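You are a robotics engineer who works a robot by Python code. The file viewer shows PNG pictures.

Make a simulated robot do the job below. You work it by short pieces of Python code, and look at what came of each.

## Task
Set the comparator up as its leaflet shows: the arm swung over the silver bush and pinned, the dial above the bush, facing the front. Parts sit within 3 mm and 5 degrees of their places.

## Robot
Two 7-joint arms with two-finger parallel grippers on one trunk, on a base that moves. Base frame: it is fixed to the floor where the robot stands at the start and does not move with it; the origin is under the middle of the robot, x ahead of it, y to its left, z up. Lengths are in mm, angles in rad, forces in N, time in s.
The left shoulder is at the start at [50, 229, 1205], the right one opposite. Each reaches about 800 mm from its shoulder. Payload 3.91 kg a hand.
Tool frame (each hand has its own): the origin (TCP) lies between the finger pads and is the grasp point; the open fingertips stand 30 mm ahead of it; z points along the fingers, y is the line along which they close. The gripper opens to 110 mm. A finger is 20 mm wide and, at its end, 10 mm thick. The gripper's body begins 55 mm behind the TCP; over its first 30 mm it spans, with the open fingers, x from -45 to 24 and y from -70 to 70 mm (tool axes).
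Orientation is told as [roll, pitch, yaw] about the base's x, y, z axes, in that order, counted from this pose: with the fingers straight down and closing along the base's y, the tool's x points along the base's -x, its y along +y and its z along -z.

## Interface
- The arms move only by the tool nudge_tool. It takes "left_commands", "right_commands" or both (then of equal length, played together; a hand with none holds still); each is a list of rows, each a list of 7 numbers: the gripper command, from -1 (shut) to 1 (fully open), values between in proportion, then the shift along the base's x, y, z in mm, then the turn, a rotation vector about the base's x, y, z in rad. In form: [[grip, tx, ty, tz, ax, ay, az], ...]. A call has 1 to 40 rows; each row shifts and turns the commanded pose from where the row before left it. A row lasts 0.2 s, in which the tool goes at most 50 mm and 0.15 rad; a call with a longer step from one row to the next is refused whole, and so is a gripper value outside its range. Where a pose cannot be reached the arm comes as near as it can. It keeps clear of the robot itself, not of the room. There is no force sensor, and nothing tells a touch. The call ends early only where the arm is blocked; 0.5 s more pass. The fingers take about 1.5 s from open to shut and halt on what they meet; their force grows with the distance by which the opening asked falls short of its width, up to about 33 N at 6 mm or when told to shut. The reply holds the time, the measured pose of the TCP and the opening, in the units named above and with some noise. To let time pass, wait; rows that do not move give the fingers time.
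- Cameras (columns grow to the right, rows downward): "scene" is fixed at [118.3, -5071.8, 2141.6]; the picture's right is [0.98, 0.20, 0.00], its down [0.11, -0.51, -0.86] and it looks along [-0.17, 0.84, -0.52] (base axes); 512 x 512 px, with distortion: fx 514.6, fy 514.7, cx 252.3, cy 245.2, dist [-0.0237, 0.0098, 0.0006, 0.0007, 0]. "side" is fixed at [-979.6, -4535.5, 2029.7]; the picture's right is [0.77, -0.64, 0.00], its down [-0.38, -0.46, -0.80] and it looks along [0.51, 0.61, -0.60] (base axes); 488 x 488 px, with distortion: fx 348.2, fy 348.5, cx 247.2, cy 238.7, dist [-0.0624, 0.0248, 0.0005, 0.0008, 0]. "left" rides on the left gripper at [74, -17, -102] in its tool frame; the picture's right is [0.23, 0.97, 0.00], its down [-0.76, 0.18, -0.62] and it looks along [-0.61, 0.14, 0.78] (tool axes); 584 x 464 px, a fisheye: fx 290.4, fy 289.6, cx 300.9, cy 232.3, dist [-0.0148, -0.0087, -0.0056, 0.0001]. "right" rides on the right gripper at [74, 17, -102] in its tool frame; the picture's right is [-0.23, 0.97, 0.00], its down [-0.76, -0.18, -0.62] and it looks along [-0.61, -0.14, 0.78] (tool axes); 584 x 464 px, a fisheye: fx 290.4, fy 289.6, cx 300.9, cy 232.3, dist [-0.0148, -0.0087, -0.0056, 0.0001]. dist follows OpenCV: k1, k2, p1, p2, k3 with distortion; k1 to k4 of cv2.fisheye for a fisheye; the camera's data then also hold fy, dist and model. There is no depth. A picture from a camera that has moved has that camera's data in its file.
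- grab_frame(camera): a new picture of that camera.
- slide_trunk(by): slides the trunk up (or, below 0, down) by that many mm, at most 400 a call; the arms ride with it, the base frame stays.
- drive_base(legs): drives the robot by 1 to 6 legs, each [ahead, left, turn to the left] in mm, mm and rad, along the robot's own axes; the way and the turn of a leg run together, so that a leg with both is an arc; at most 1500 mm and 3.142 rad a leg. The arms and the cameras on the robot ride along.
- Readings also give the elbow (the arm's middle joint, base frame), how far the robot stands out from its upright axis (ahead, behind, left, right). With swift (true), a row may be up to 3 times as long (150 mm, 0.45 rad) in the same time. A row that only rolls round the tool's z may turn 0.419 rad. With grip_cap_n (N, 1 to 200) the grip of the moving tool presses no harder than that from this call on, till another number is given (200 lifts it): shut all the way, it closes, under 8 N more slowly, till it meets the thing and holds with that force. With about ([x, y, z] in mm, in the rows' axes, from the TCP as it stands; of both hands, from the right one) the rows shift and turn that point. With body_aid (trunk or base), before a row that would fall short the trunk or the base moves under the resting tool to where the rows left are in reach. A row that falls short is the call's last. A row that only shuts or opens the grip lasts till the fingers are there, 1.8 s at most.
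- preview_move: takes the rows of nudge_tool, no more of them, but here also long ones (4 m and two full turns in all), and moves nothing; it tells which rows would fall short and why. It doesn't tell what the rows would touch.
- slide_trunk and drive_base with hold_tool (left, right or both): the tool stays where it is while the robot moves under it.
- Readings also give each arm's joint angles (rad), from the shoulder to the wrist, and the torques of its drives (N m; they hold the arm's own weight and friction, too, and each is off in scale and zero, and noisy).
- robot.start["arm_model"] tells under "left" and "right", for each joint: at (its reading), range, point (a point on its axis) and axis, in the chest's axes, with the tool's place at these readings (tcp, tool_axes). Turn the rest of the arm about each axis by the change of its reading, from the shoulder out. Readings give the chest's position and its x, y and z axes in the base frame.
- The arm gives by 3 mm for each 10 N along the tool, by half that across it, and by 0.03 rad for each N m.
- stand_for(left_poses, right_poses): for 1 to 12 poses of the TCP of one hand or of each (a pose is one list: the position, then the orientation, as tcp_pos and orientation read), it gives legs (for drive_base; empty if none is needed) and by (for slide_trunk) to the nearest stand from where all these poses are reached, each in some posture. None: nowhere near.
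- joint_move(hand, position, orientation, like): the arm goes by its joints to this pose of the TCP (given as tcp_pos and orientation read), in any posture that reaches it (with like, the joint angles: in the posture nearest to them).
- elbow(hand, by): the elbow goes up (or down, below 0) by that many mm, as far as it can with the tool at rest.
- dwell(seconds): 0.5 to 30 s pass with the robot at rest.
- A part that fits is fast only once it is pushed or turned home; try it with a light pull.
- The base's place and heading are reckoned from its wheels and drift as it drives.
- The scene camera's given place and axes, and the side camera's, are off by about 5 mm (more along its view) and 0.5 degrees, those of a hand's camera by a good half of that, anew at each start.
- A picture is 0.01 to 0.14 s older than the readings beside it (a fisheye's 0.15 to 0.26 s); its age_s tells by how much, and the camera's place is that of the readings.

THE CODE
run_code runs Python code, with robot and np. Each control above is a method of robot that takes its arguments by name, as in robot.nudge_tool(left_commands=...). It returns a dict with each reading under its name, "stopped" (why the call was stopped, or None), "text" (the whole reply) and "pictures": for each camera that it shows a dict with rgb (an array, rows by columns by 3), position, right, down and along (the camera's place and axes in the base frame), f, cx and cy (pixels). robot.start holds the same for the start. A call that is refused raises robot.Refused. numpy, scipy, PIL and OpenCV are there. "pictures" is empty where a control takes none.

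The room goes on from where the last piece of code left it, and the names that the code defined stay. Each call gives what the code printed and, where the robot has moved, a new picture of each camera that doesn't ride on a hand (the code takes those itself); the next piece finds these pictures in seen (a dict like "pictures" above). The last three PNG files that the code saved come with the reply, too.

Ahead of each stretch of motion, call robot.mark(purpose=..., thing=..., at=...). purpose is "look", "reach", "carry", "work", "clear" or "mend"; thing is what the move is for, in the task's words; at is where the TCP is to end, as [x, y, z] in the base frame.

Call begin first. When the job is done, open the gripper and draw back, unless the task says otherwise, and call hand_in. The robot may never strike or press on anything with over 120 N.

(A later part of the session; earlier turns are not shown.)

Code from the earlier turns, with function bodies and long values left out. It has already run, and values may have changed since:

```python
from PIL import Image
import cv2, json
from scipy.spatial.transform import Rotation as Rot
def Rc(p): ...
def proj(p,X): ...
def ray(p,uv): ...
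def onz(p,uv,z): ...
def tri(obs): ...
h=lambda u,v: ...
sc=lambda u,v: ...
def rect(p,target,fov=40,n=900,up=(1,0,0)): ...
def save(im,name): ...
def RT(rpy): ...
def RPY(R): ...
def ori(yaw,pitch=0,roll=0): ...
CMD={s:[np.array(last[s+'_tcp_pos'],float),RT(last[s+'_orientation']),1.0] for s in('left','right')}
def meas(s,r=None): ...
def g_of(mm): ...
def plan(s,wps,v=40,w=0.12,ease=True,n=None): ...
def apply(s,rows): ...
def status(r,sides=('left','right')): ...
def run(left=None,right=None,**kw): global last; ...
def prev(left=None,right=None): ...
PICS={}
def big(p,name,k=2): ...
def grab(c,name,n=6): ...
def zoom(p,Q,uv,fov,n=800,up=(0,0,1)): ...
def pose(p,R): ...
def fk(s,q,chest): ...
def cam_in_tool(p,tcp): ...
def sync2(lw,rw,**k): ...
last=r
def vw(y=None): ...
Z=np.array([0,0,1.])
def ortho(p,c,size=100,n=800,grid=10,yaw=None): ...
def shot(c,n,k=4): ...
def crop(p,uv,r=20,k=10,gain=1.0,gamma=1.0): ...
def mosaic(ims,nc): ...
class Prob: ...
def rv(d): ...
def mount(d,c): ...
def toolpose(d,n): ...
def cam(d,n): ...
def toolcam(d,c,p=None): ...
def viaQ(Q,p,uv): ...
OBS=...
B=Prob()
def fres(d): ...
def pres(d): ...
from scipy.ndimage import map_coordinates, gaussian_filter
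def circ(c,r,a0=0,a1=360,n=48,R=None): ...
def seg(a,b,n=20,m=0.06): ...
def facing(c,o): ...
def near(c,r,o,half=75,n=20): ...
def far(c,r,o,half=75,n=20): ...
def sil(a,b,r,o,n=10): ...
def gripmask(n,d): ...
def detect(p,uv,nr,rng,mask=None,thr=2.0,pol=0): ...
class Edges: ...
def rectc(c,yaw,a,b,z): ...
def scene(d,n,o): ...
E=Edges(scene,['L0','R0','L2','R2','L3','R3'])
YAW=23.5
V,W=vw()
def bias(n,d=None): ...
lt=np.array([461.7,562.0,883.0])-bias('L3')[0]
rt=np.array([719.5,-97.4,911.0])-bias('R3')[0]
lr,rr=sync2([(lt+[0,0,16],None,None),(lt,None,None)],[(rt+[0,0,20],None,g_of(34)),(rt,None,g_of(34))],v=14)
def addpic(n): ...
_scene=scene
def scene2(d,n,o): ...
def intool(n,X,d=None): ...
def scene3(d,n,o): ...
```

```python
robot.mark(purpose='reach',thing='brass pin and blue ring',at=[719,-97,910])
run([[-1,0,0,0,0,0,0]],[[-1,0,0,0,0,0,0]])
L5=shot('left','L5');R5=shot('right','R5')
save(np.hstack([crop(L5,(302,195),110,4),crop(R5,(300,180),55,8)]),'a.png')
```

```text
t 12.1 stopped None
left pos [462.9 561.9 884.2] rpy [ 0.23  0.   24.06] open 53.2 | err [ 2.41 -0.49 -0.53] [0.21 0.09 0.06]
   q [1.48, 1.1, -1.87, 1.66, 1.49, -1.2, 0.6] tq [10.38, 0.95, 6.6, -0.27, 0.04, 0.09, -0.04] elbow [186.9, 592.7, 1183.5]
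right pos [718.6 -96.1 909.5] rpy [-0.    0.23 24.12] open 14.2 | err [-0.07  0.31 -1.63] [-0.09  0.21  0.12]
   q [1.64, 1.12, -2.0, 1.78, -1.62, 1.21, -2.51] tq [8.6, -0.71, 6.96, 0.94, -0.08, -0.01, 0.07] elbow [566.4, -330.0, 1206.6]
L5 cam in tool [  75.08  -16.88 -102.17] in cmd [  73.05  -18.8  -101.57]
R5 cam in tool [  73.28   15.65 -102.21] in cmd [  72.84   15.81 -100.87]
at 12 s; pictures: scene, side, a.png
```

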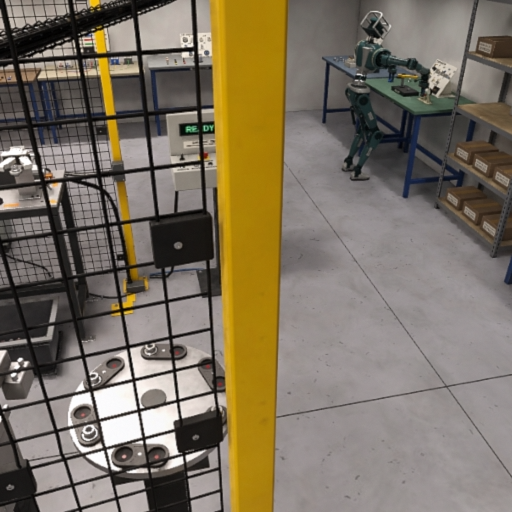

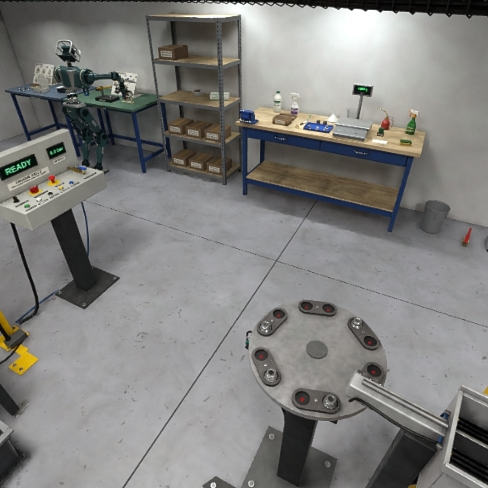

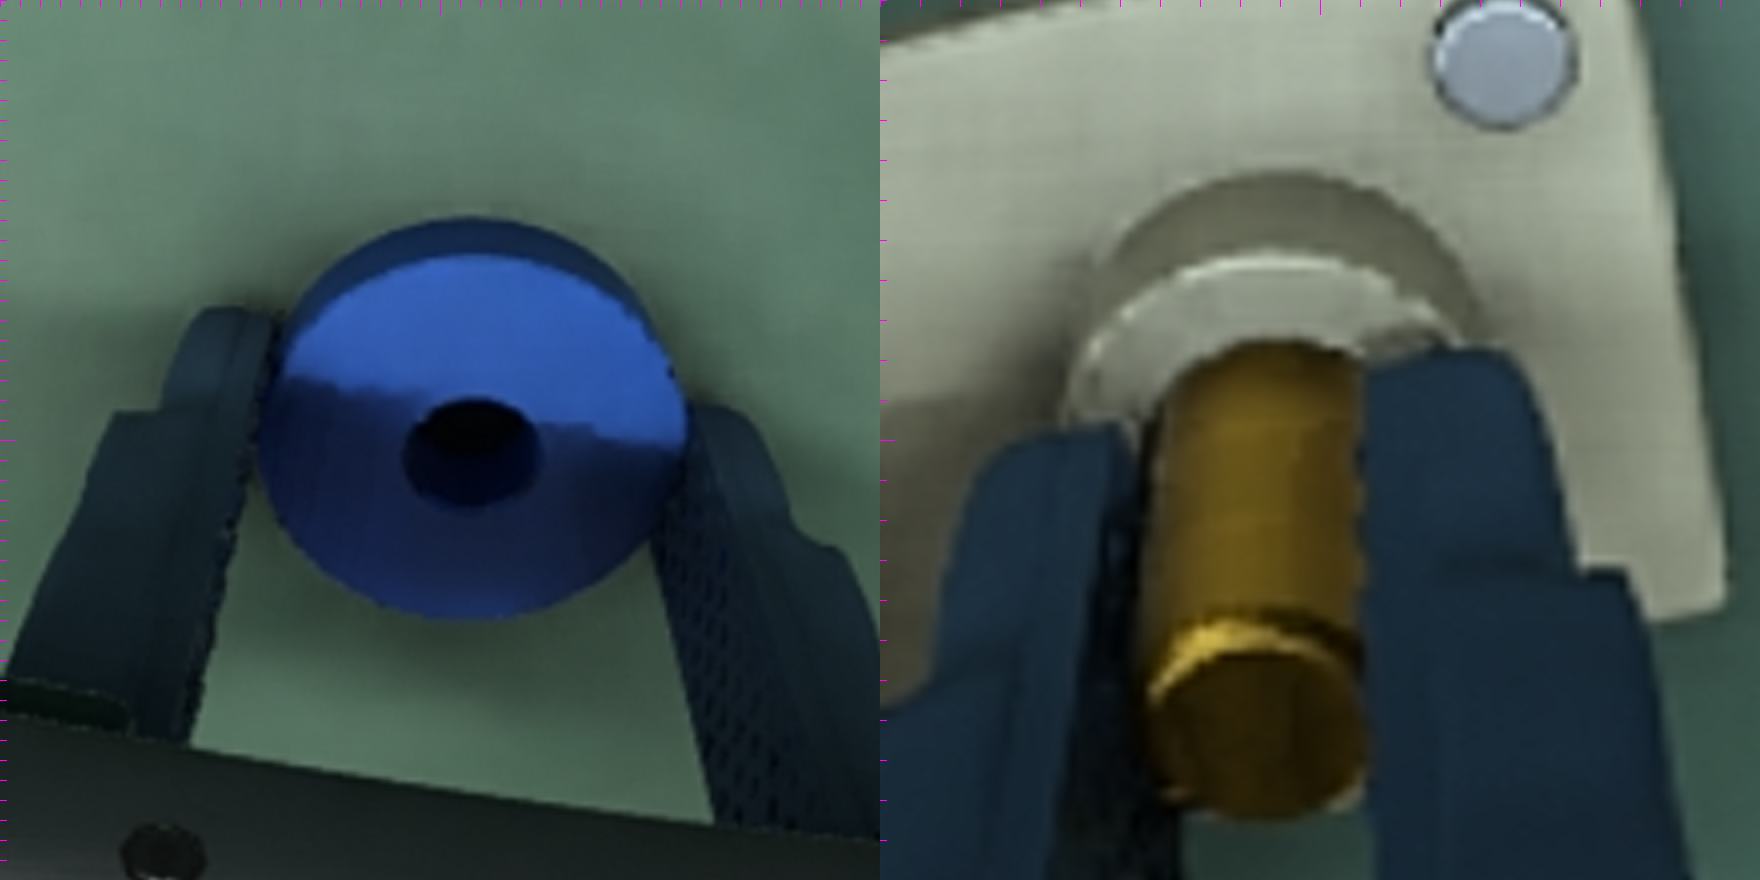

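```python
addpic('L5');addpic('R5')
pinT=np.array([0.9,0.0,53.0])
def tcp_for(X,ptool,R):return np.array(X)-R@np.array(ptool)
bR=bias('R4')[0];print(bR)
c0=CMD['right'][0].copy()
hov=tcp_for([603.1,65.5,903.8+16],pinT,CMD['right'][1])-bR
robot.mark(purpose='carry',thing='brass pin',at=hov.tolist())
run(right=plan('right',[(c0+[0,0,30],None,-1),(c0+[0,0,58]+12*W,None,-1),(c0+[0,0,70]+50*W-8*V,None,-1),(hov+[0,0,6]-25*W,None,-1),(hov,None,-1)],v=28))
R6=shot('right','R6');addpic('R6');big(R6,'a.png');save(crop(R6,(300,165),70,7),'b.png')
```

```text
[ 0.49 -0.87 -1.56]
t 14.8 stopped None
right pos [603.7  65.1 973.7] rpy [-0.06  0.23 24.01] open 0.1 | err [ 0.27 -1.64 -0.66] [-0.15  0.19  0.01]
   q [1.7, 0.74, -1.88, 2.05, -1.58, 1.34, -1.88] tq [8.73, -1.31, 7.39, 1.13, -0.03, -0.12, 0.11] elbow [619.7, -227.0, 1233.6]
R6 cam in tool [  75.08   16.84 -102.42] in cmd [  75.09   15.33 -102.04]
at 15 s; pictures: scene, side, a.png, b.png
```

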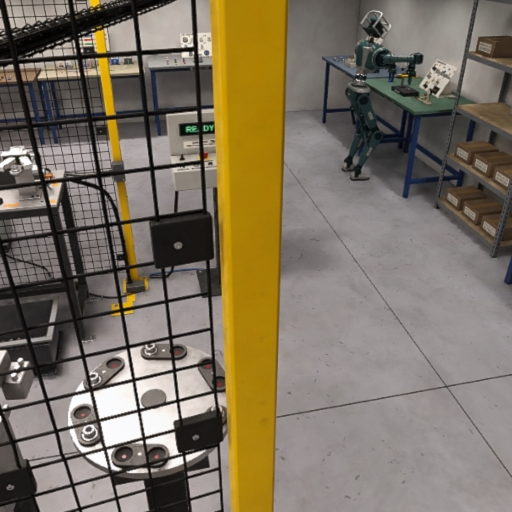

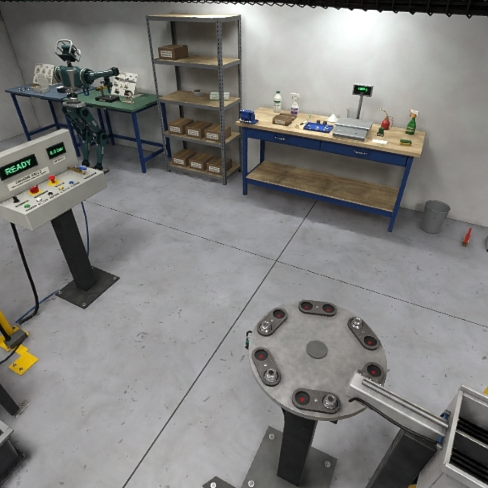

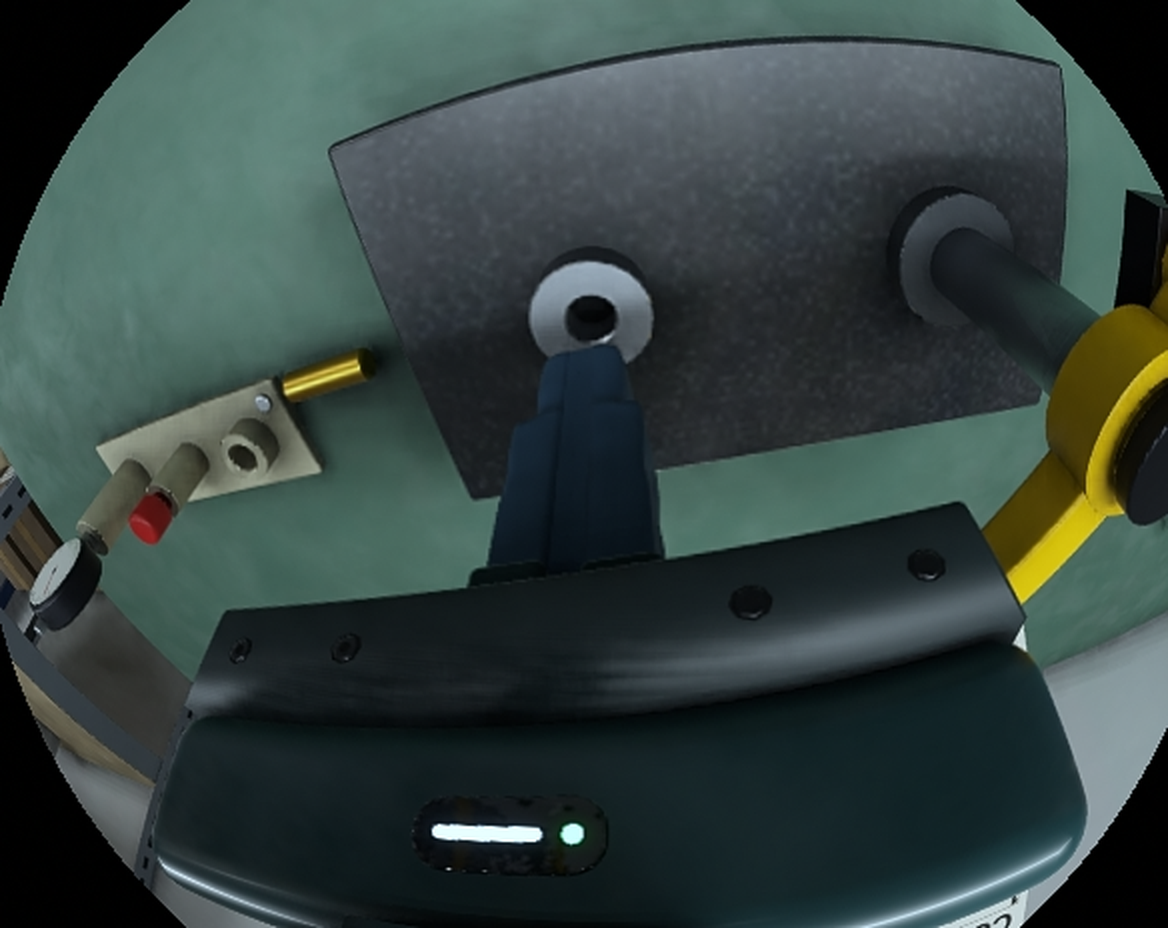

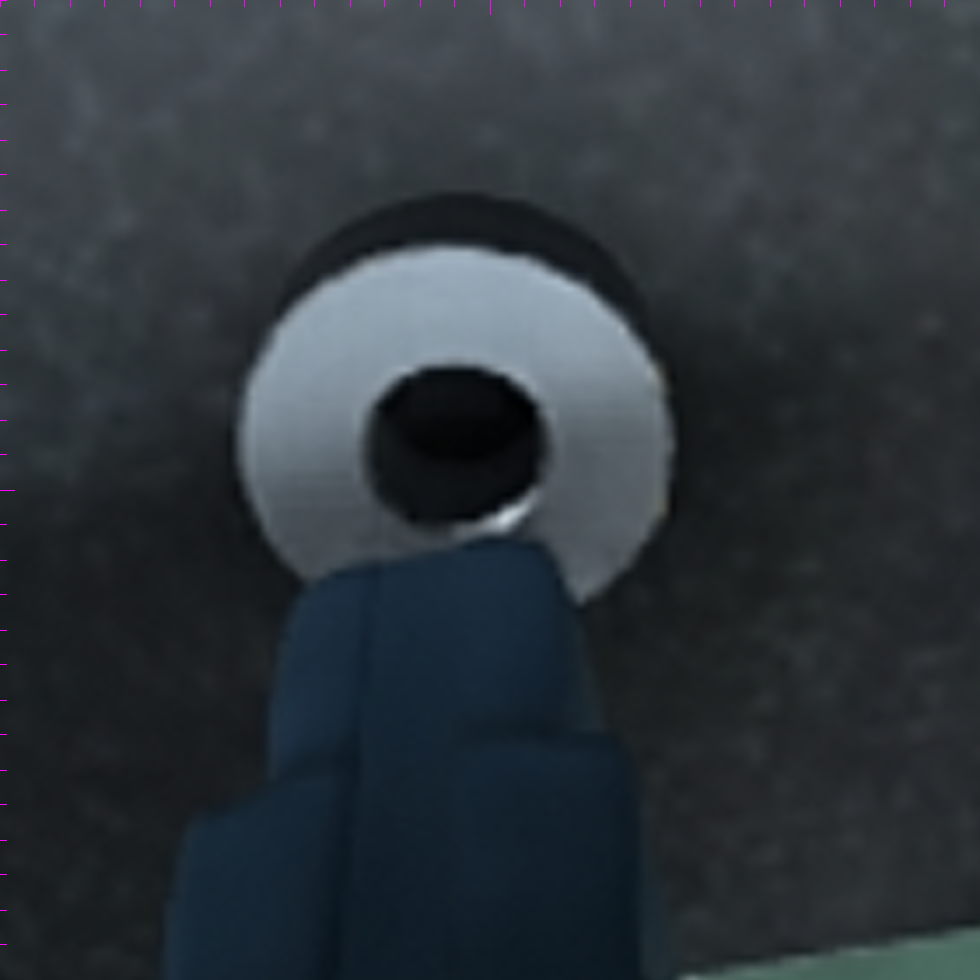

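```python
ALIAS={'R6':'R3'}
def scene4(d,n,o):
    if n in ALIAS:
        C=_scene(d,ALIAS[n],o)
        for k in('brs','brt','blueo','bluei','blueb'):C.pop(k,None)
        if n[0]=='R':
            s=d['sock'];C['sockt']=circ(s[:3],s[3],n=20)
        return C
    return scene3(d,n,o)
E.c=scene4;E.names+=['R6']
for rng in(3,1.5):
    E.find(B.v,rng);B.solve(lambda d:np.r_[fres(d),pres(d)*0.7,E.res(d)],it=6)
B.show([n for n in B.v if n not in OBS]);E.report(B.v)
q=cam(B.v,'R6');S0=np.r_[B.v['seat2'][:2],0]
def rel(X):X=np.array(X)-S0;return np.array([X@V,X@W,X[2]])
def absl(v,w,z):return S0+v*V+w*W+z*Z
a,b=onz(q,h(283,390),858),onz(q,h(372,362),858);print(a,b,rel(a),rel(b),np.linalg.norm(a-b))
save(E.draw(B.v,'R6',(130,215),70,7),'a.png');save(ortho(q,(a+b)/2,140,980),'b.png')
s=seen['scene']['rgb'];Image.fromarray(s[30:150,350:470]).resize((960,960),Image.LANCZOS).save('c.png')
```

```text
mleft [-0.09 -4.63  0.07 -0.13 -0.06  0.33] +- [0.44 0.31 0.78 0.09 0.12 0.08]
mright [ 0.43  3.56  0.44  0.08 -0.21 -0.09] +- [0.43 0.27 0.79 0.07 0.09 0.08]
drift [-5.05 -0.24 -0.17] +- [0.86 0.8  0.09]
fing [ 9.61 29.47  0.66] +- [0.11 0.62 0.21]
eL0 [ 0.71  0.03  0.22 -0.04 -0.07  0.05] +- [0.61 0.62 0.5  0.08 0.09 0.08]
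eR0 [-0.18 -0.04 -0.21 -0.08  0.06 -0.07] +- [0.62 0.63 0.54 0.07 0.08 0.08]
eL1 [-0.55  0.01 -0.23 -0.02  0.05  0.04] +- [0.68 0.68 0.68 0.1  0.1  0.1 ]
eL2 [-0.34 -0.44 -0.18  0.02  0.02 -0.07] +- [0.47 0.45 0.53 0.09 0.09 0.08]
eR2 [ 0.25 -0.51  0.39  0.04  0.03  0.02] +- [0.43 0.38 0.37 0.06 0.08 0.05]
eL3 [-0.23  0.45 -0.8  -0.02  0.03  0.05] +- [0.4  0.4  0.4  0.1  0.09 0.09]
eR3 [ 0.18  0.22  0.86  0.08  0.09 -0.01] +- [0.38 0.38 0.34 0.06 0.08 0.06]
zt [850.49] +- [0.89]
plate [578.96 121.05  23.55 157.08 269.36 888.95] +- [0.5  0.37 0.07 0.24 0.34 0.87]
rack [ 740.98 -152.75   23.62   59.15  178.71  857.69] +- [0.65 0.45 0.1  0.2  0.45 0.94]
blue2 [461.5  562.07 863.63  26.67   8.25] +- [0.52 0.52 0.89 0.08 0.04]
brass2 [717.82 -97.73 904.4    7.66] +- [0.66 0.39 1.04 0.05]
seat2 [603.13  64.12 905.25  19.78   8.39] +- [0.49 0.36 0.87 0.05 0.06]
eL4 [ 0.53  0.25  0.27  0.   -0.04 -0.  ] +- [0.41 0.4  0.38 0.1  0.1  0.1 ]
eR4 [-0.95 -0.27  0.1  -0.09 -0.04  0.07] +- [0.39 0.37 0.33 0.06 0.08 0.07]
sock [717.75 -97.74 872.56  14.95] +- [0.6  0.39 0.92 0.06]
eL5 [ 0. -0.  0.  0. -0. -0.] +- [0.7 0.7 0.7 0.1 0.1 0.1]
eR5 [ 0.  0.  0.  0.  0. -0.] +- [0.7 0.7 0.7 0.1 0.1 0.1]
eR6 [ 0.6   0.31 -0.47  0.04 -0.14 -0.01] +- [0.35 0.35 0.34 0.06 0.07 0.06]
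L0 pFLFR:16/+0.04/0.07 pbFLFR:16/-0.25/0.28 pFRBR:2/+0.21/0.21 pBRBL:10/-0.13/0.13 pBLFL:3/-0.70/1.13 pbBLFL:14/+0.09/0.30 blueo:32/+0.02/0.10 bluei:16/+0.32/0.32 blueb:10/+0.09/0.09
R0 pFLFR:16/-0.22/0.22 pbFLFR:14/-0.12/0.19 rFLFR:10/-0.16/0.16 pFRBR:16/-0.16/0.17 rFRBR:8/-0.06/0.06 pBRBL:5/-0.20/0.32 rBRBL:10/-0.02/0.10 pBLFL:11/-0.06/0.13 rBLFL:10/-0.34/0.34 brs:11/-0.10/0.27 brt:6/+0.02/0.04
L2 pBRBL:2/-0.14/0.14 pBLFL:4/-0.32/0.32 pbBLFL:8/+0.08/0.13 blueo:32/-0.01/0.13 bluei:16/-0.06/0.09 blueb:7/-0.08/0.08
R2 pFLFR:10/+0.17/0.17 rFLFR:10/+0.07/0.08 pFRBR:14/+0.42/0.42 pbFRBR:16/-0.28/0.28 rFRBR:7/+0.09/0.09 pBRBL:13/+0.08/0.09 rBRBL:8/+0.02/0.11 pBLFL:5/-0.02/0.03 rBLFL:10/+0.01/0.18 brs:9/+0.20/0.25 brt:10/-0.03/0.22 seato:32/+0.02/0.13 seati:16/+0.03/0.14 sockb:14/+0.01/0.07 sockt:20/-0.29/0.42
L3 blueo:32/+0.01/0.19 bluei:16/-0.07/0.27 blueb:10/-0.03/0.05
R3 rFLFR:10/+0.16/0.16 pFRBR:13/+0.50/0.88 pbFRBR:13/+0.08/0.08 rFRBR:5/-0.01/0.04 pBRBL:7/+0.01/0.10 rBRBL:6/-0.05/0.05 rBLFL:9/+0.00/0.22 brs:8/+0.06/0.48 brt:10/+0.05/0.42 seato:12/-0.15/0.15 sockb:14/+0.01/0.05 sockt:20/-0.00/0.28
L4 blueo:32/-0.02/0.19 bluei:16/+0.14/0.38 blueb:10/+0.05/0.12
R4 rFLFR:10/+0.03/0.08 pFRBR:13/-0.01/1.08 pbFRBR:14/+0.06/0.07 rFRBR:6/+0.05/0.06 pBRBL:5/-0.01/0.11 rBRBL:3/+0.06/0.06 rBLFL:5/-0.01/0.04 brs:12/-0.11/0.29 brt:9/-0.07/0.17 sockb:14/+0.09/0.09 sockt:19/-0.08/0.12
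R6 pFLFR:16/+0.01/0.09 rFLFR:10/-0.24/0.24 pFRBR:11/-0.07/0.18 rFRBR:5/+0.21/0.24 pBRBL:10/+0.02/0.07 rBRBL:7/+0.09/0.09 pBLFL:11/+0.02/0.14 rBLFL:10/-0.44/0.44 seato:23/+0.03/0.21 seati:13/-0.07/0.25 sockt:18/+0.32/0.37
[682.49 -74.83 858.  ] [660.24 -25.82 858.  ] [  17.37 -159.07  858.  ] [  16.51 -105.25  858.  ] 53.8269752660439
at 15 s; pictures: a.png, b.png, c.png
```

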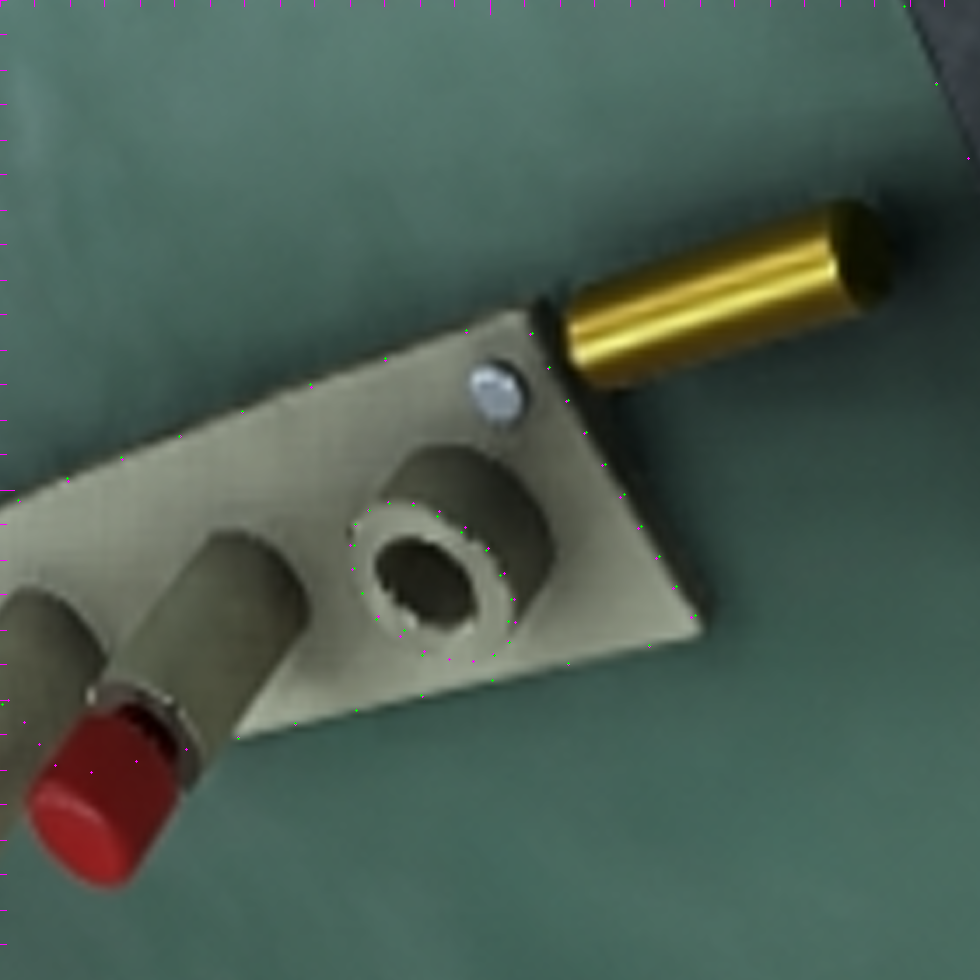

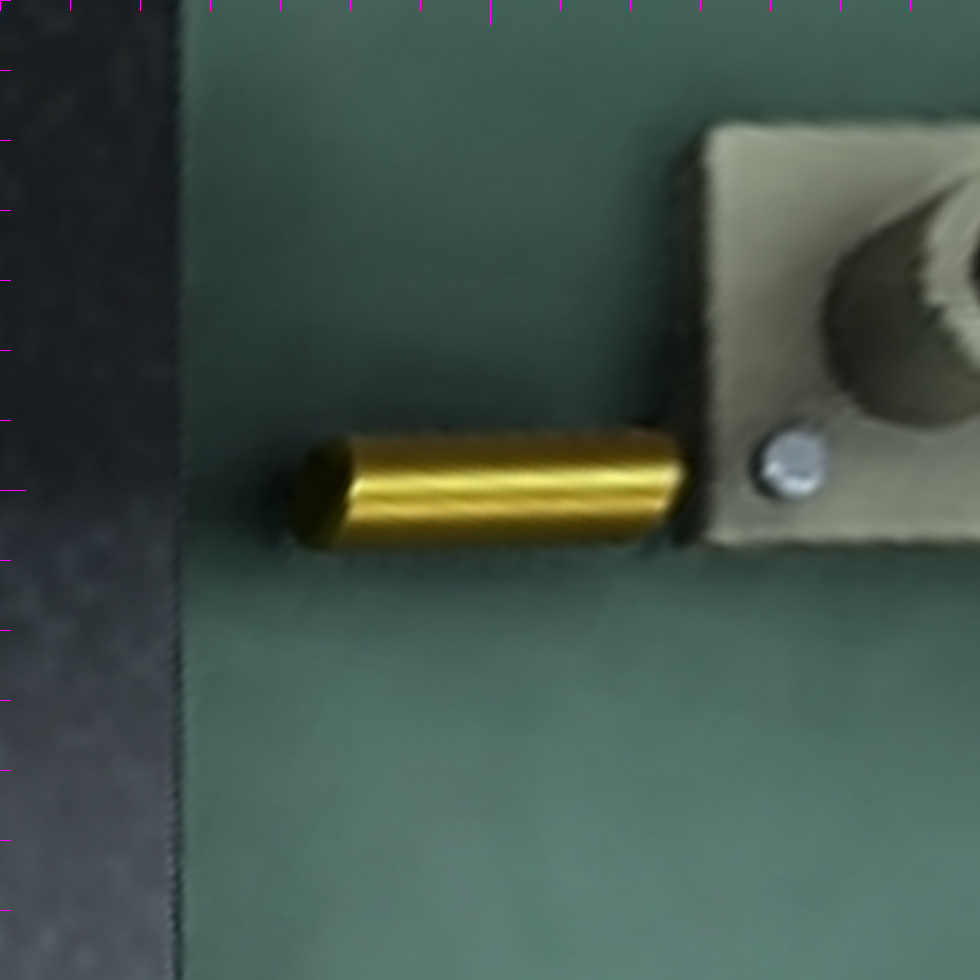

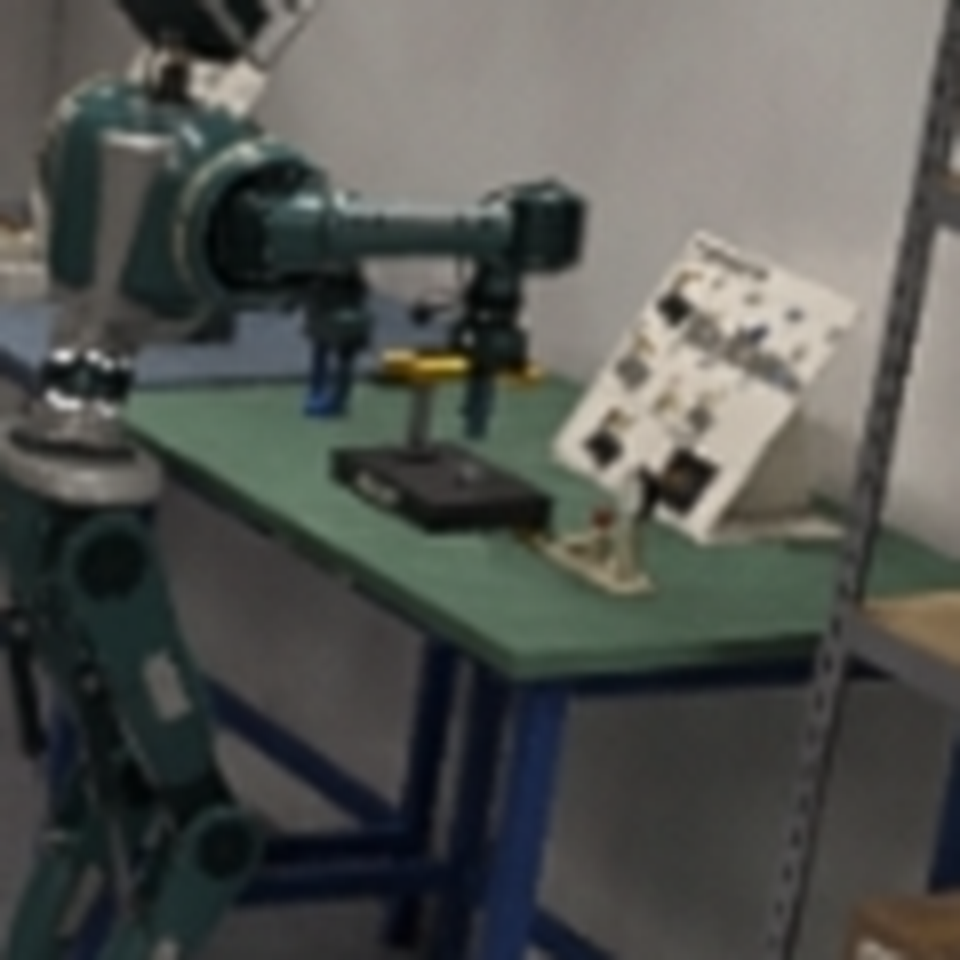

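```python
print(last['text'])
p=robot.grab_frame(camera='left')['pictures']['left']
print(np.abs(p['rgb'].astype(int)-L5['rgb'])[130:250,240:380].mean())
save(crop(PICS['R0'],(545,300),45,10,1.6,0.7),'a.png')
s=np.mean([robot.grab_frame(camera='scene')['pictures']['scene']['rgb'] for i in range(6)],0).astype(np.uint8)
Image.fromarray((255*(s[50:100,380:430]/255.)**0.6).astype(np.uint8)).resize((1000,1000),Image.BICUBIC).save('c.png')
pl=B.v['plate'];print({k:rel(x) for k,x in rectc(pl,*pl[2:]).items()});pl=B.v['rack'];print({k:rel(x) for k,x in rectc(pl,*pl[2:]).items()})
for k in('colcap','tail','tip','red','hub','knob'):print(k,rel(B.v[k]))
print('chest',rel(last['chest position']))
```

```text
time: 14.8
left_tcp_pos: [462.9, 561.9, 884.3]
left_orientation: [0.003, 0.002, 0.42]
left_opening: 53.2
left_joint angles: [1.475, 1.103, -1.871, 1.656, 1.487, -1.192, 0.602]
left_joint torques: [9.97, 0.61, 6.61, -0.51, -0.01, 0.17, 0.01]
left_elbow: [183.7, 593.0, 1184.8]
right_tcp_pos: [603.7, 65.1, 973.7]
right_orientation: [-0.001, 0.004, 0.419]
right_opening: 0.1
right_joint angles: [1.705, 0.742, -1.88, 2.046, -1.58, 1.335, -1.878]
right_joint torques: [8.73, -1.31, 7.39, 1.13, -0.03, -0.12, 0.11]
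right_elbow: [619.7, -227.0, 1233.6]
right joints allow a turn about the tool's z of: [4.887, -1.047]
trunk travel left (down, up): [-428.0, 75.0]
robot x, y, heading: [186.9, 51.9, 0.395]
stands out: [497.0, 295.0, 562.0, 490.0]
chest position: [186.4, 54.6, 1208.4]
chest axes: [[0.9232, 0.3842, 0.0], [-0.3842, 0.9232, 0.0001], [0.0, -0.0001, 1.0]]
6.60359126984127
{'FL': array([-78.12, 196.47, 888.95]), 'FR': array([-77.89, -72.9 , 888.95]), 'BL': array([ 78.97, 196.59, 888.95]), 'BR': array([ 79.19, -72.77, 888.95])}
{'FL': array([  10.18, -164.55,  857.69]), 'FR': array([  10.55, -343.26,  857.69]), 'BL': array([  69.33, -164.43,  857.69]), 'BR': array([  69.7 , -343.14,  857.69])}
colcap [   0.39  132.77 1012.46]
tail [-31.37 155.84 998.73]
tip [  98.18   64.14 1004.56]
red [  39.75 -248.19  918.99]
hub [  30.2  -314.4   953.32]
knob [  39.97 -313.4   990.75]
chest [-385.96  157.44 1208.4 ]
at 15 s; pictures: a.png, c.png
```

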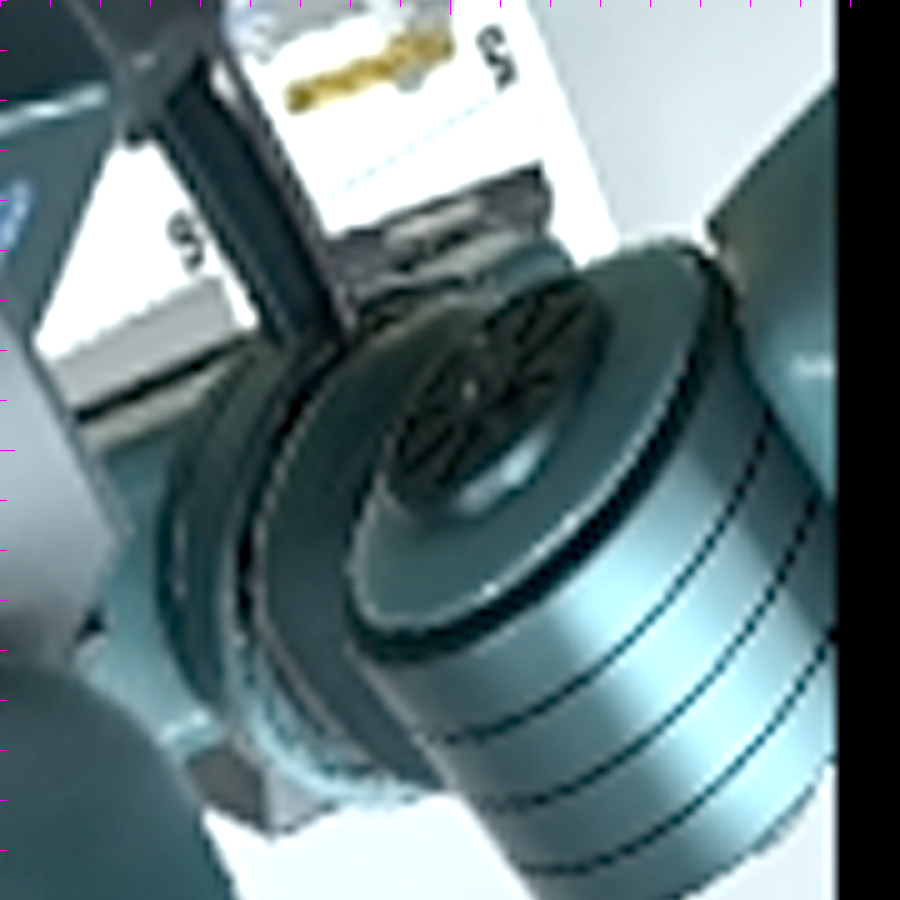

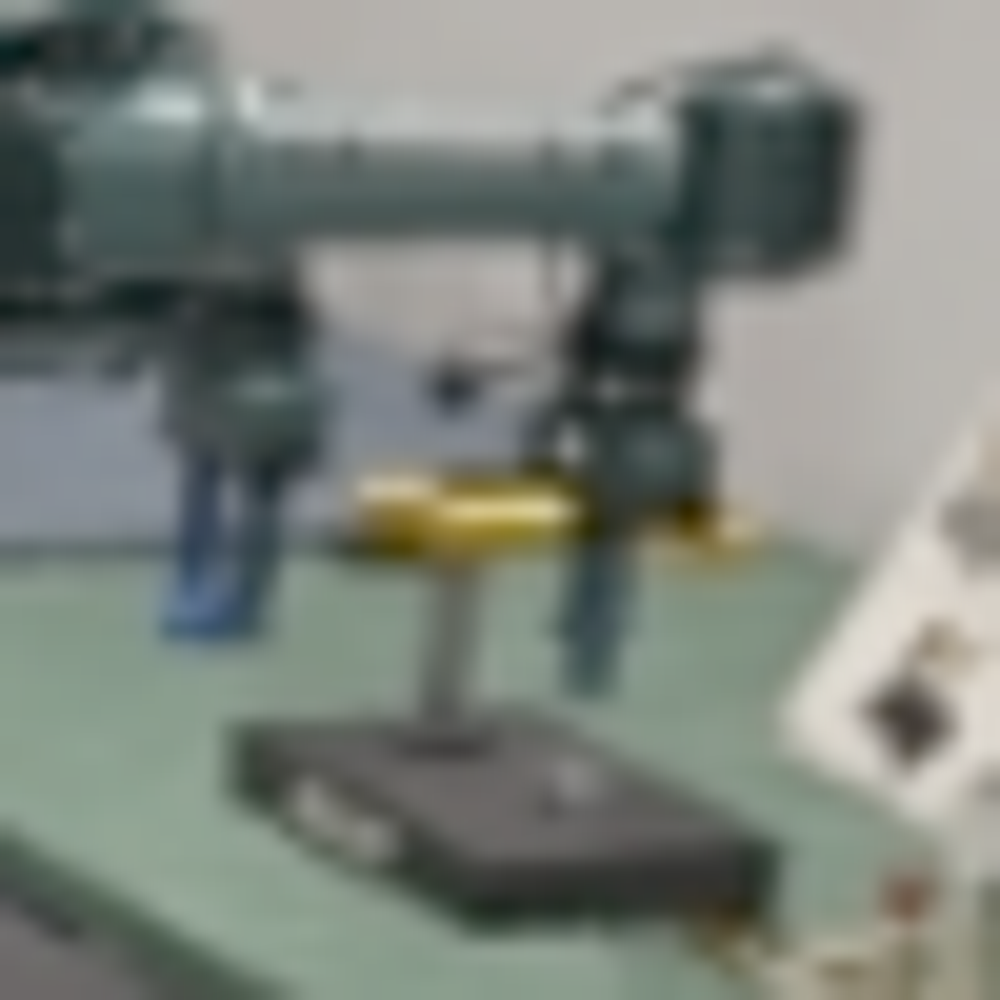

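```python
def axR(ax):
    ax=np.array(ax,float)/np.linalg.norm(ax);x=np.cross([0,0,1.],ax) if abs(ax[2])<0.95 else np.cross([0,1.,0],ax);x/=np.linalg.norm(x);return np.c_[x,np.cross(ax,x),ax]
def endarc(c,ax,r,o,side,half=70,n=10):
    """arc of the circle about axis ax; side=+1 toward the camera, -1 away"""
    R=axR(ax);e=R.T@(o-c);a=np.degrees(np.arctan2(e[1],e[0]))+(0 if side>0 else 180);return circ(c,r,a-half,a+half,n,R)
B.add('lie',[17,-132.5,0.9,48,7.5],[5,5,5,3,0.2])
def lying(d):
    l=d['lie'];c=absl(l[0],l[1],d['zt'][0]+l[4]);ax=vw(YAW+l[2])[1];return c-ax*l[3]/2,c+ax*l[3]/2,ax,l[4]
def liec(d,n,o):
    a,b,ax,r=lying(d)
    return {'s':sil(a+4*ax,b-4*ax,r,o,10),'ea':endarc(a+1.2*ax,ax,r,o,1,60),'eb':endarc(b-1.2*ax,ax,r,o,-1,60)}
EL=Edges(liec,['R6'])
for rng in(2,1.5,1):EL.find(B.v,rng);B.solve(EL.res,['lie'])
B.show();EL.report(B.v);save(EL.draw(B.v,'R6',(163,188),35,14),'a.png')
l=B.v['lie'];AL=25
Rpick=ori(YAW-90+l[2],-AL)
tipw=absl(l[0],l[1]+l[3]/2-13.5,850.5+1.5+10*np.sin(np.radians(AL)))
pick=tcp_for(tipw,[0,0,30],Rpick);print(pick,rel(pick),bias('R6'))
Rins=ori(YAW-90-25,90-AL)
sv=[x.copy() if hasattr(x,'copy') else x for x in CMD['right']]
ins=tcp_for(absl(0,0,923),[0,0,30],Rins)
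rows=plan('right',[(pick+[0,0,40],Rpick,0),(pick,None,0),(pick+[0,0,90],None,0),(ins+[0,0,50],Rins,0),(ins,None,0)],v=45,w=0.14)
print(len(rows));prev(right=rows)
```

```text
lie [  16.64 -130.3     1.14   47.43    7.52] +- [0.1  0.13 0.39 0.26 0.08]
R6 s:16/-0.05/0.09 ea:8/-0.00/0.09 eb:10/+0.07/0.23
[660.99 -27.85 883.42] [  16.39 -107.41  883.42] (array([-0.02, -1.82, -0.66]), array([-0.16,  0.01,  0.13]))
30
every row is in reach
at 15 s; pictures: scene, side, a.png
```

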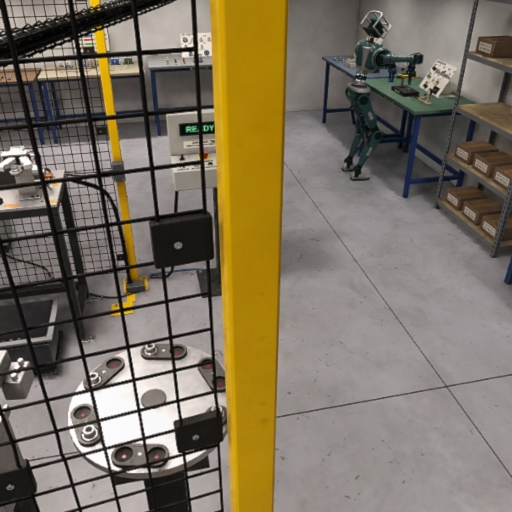

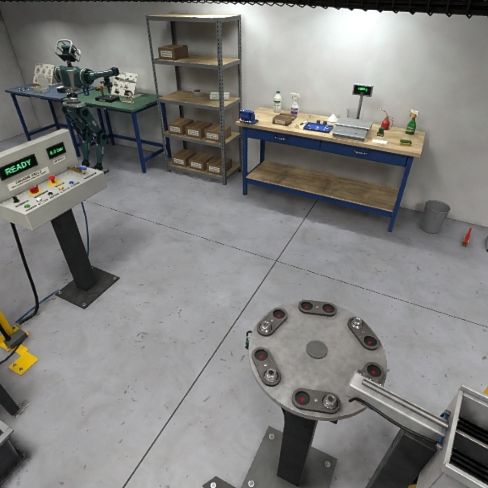

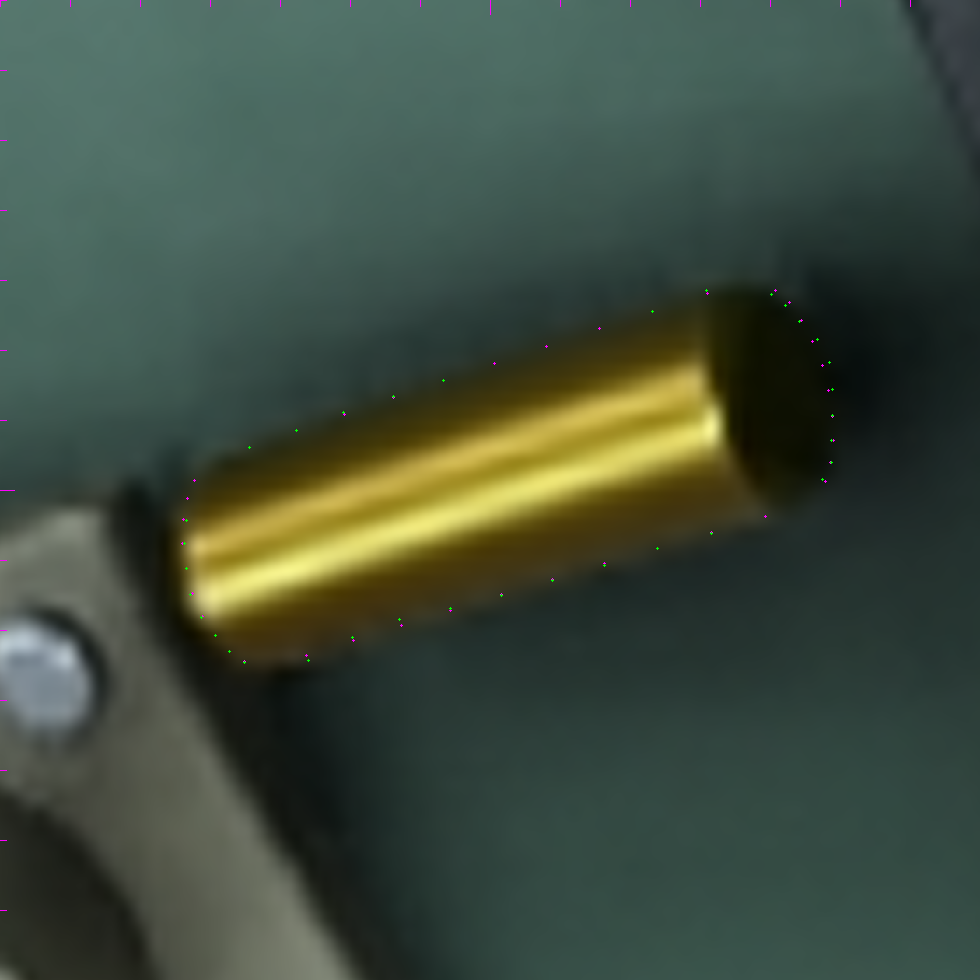

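```python
hv=pick+[0,0,30]-bias('R6')[0]*0.5
robot.mark(purpose='mend',thing='brass pin',at=pick.tolist())
def slerp(Ra,Rb,u):return Rot.from_rotvec(u*Rot.from_matrix(Rb@Ra.T).as_rotvec()).as_matrix()@Ra
c0=CMD['right'][0].copy()
mid=c0+(hv-c0)*0.72;mid[2]=955
run(right=plan('right',[(mid,slerp(CMD['right'][1],Rpick,0.72),g_of(36)),(hv,Rpick,g_of(36))],v=30,w=0.14))
R7=shot('right','R7');addpic('R7');big(R7,'a.png')
```

```text
t 17.9 stopped None
right pos [660.5 -28.  913. ] rpy [  0.11 -25.04 -65.15] open 35.9 | err [-0.5  -1.06 -0.75] [ 0.01 -0.11  0.26]
   q [1.62, 0.74, -2.04, 1.95, -1.86, 1.56, -0.35] tq [9.41, 0.32, 5.82, 1.88, -0.25, 0.16, 0.04] elbow [618.1, -226.3, 1209.7]
R7 cam in tool [  73.31   17.22 -104.08] in cmd [  73.07   15.71 -103.09]
at 18 s; pictures: scene, side, a.png
```

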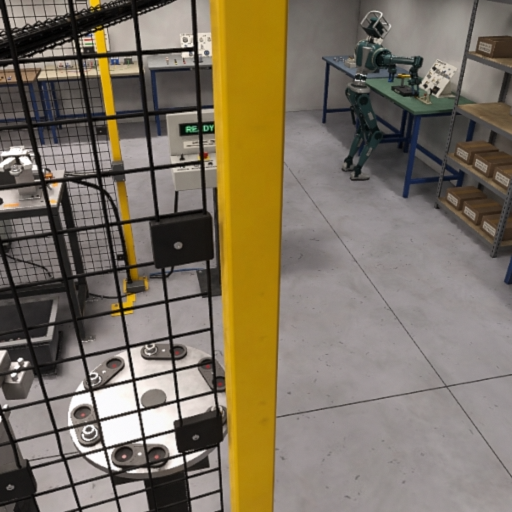

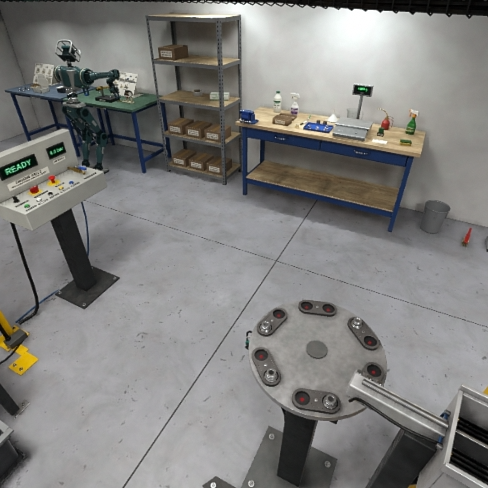

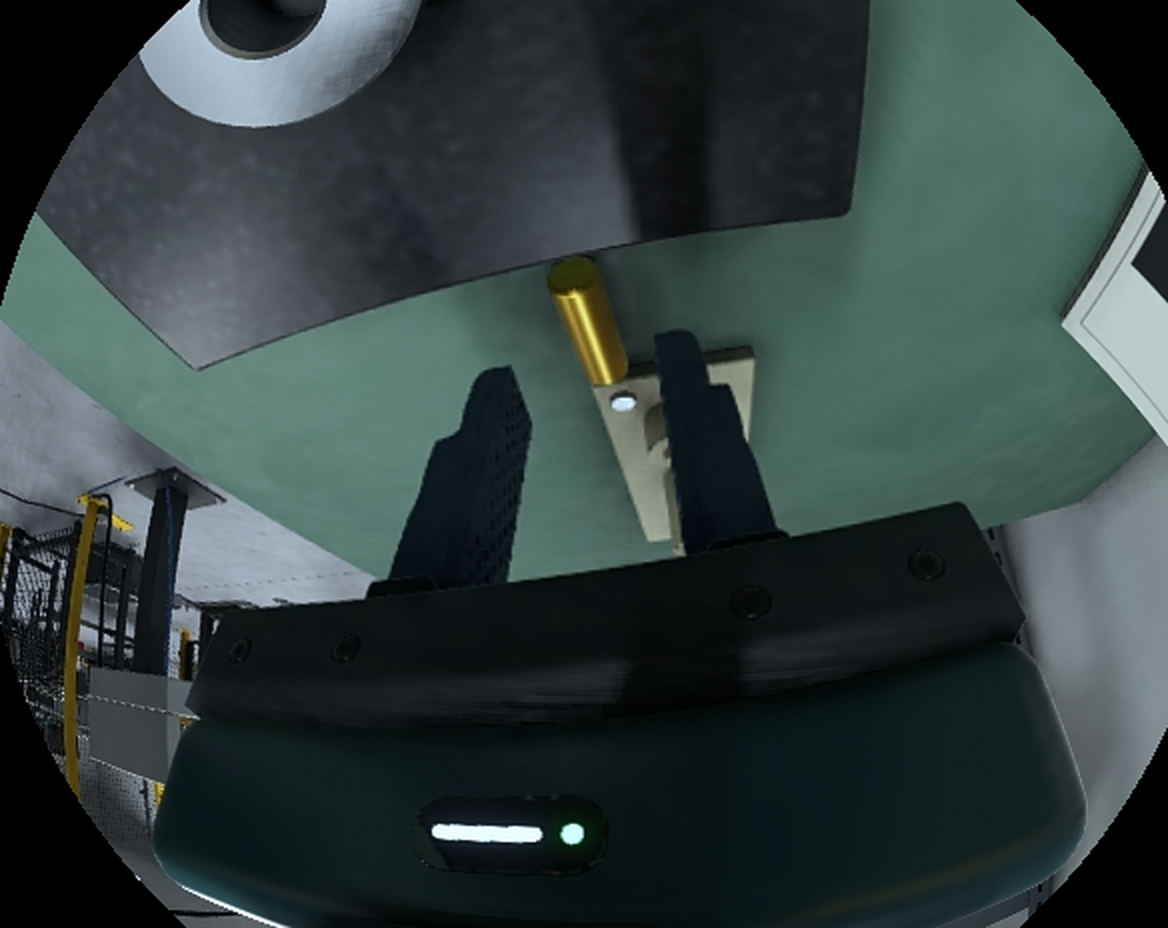

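```python
ALIAS['R7']='R3'
def scene5(d,n,o):
    C=scene4(d,n,o)
    if n in('R6','R7'):C.update({'lie'+k:x for k,x in liec(d,n,o).items()})
    if n=='R7':
        for k in('sockt','seati','rFRBR'):C.pop(k,None)
    return C
E.c=scene5;E.names+=['R7']
def bundle(rngs=(3,1.5),show=True):
    for rng in rngs:
        E.find(B.v,rng);B.solve(lambda d:np.r_[fres(d),pres(d)*0.7,E.res(d)],it=6)
    if show:B.show([n for n in B.v if n not in OBS and n[0]!='e'])
bundle((4,2,1.5));E.names,nm=['R6','R7'],E.names;E.report(B.v);E.names=nm
print(B.v['eR7'],bias('R7'))
a,b,ax,r=lying(B.v);print('pin ends in tool',intool('R7',a),intool('R7',b))
save(E.draw(B.v,'R7'),'a.png');save(E.draw(B.v,'R7',(295,165),50,9),'b.png')
```

```text
mleft [ 0.17 -4.6  -0.56 -0.11 -0.05  0.35] +- [0.4  0.3  0.68 0.09 0.12 0.08]
mright [ 0.55  3.37 -0.32 -0.02 -0.13 -0.08] +- [0.34 0.23 0.66 0.06 0.07 0.07]
drift [-4.78 -0.32 -0.17] +- [0.84 0.79 0.09]
fing [ 9.63 29.37  0.82] +- [0.1  0.61 0.17]
zt [851.38] +- [0.73]
plate [578.6  120.81  23.51 156.92 269.14 889.97] +- [0.4  0.33 0.07 0.21 0.32 0.71]
rack [ 740.48 -152.86   23.54   59.1   178.65  858.11] +- [0.5  0.42 0.09 0.19 0.4  0.75]
blue2 [461.28 561.76 864.51  26.64   8.24] +- [0.48 0.47 0.74 0.08 0.04]
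brass2 [717.46 -97.88 904.85   7.68] +- [0.54 0.36 0.91 0.05]
seat2 [602.76  63.77 906.45  19.8    8.39] +- [0.38 0.32 0.71 0.05 0.06]
sock [717.33 -97.88 873.05  14.96] +- [0.45 0.36 0.75 0.06]
lie [  17.06 -130.25    1.86   49.98    6.75] +- [0.39 0.39 0.21 0.24 0.05]
R6 pFLFR:16/+0.00/0.08 rFLFR:10/-0.27/0.27 pFRBR:11/-0.05/0.18 rFRBR:5/+0.32/0.36 pBRBL:10/+0.07/0.10 rBRBL:7/+0.13/0.13 pBLFL:11/-0.02/0.19 rBLFL:10/-0.36/0.36 seato:23/+0.14/0.23 seati:13/-0.12/0.19 sockt:18/+0.31/0.39 lies:11/-0.26/0.31 lieea:9/+0.10/0.10 lieeb:6/+0.73/0.73
R7 pFLFR:3/-0.12/0.12 rFLFR:10/-0.01/0.08 pFRBR:13/-0.05/0.11 pBRBL:2/-0.07/0.13 pBLFL:2/-0.45/0.45 rBLFL:4/+0.16/0.47 seato:13/-0.15/0.32 lies:19/+0.16/0.25 lieea:7/-0.02/0.06 lieeb:7/-0.56/0.67
[-0.16  0.65 -0.41  0.1  -0.04  0.06] (array([-1.05, -0.22,  1.01]), array([ 0.09, -0.08,  0.11]))
pin ends in tool [-20.45   0.99  71.96] [24.86  0.46 50.88]
at 18 s; pictures: a.png, b.png
```

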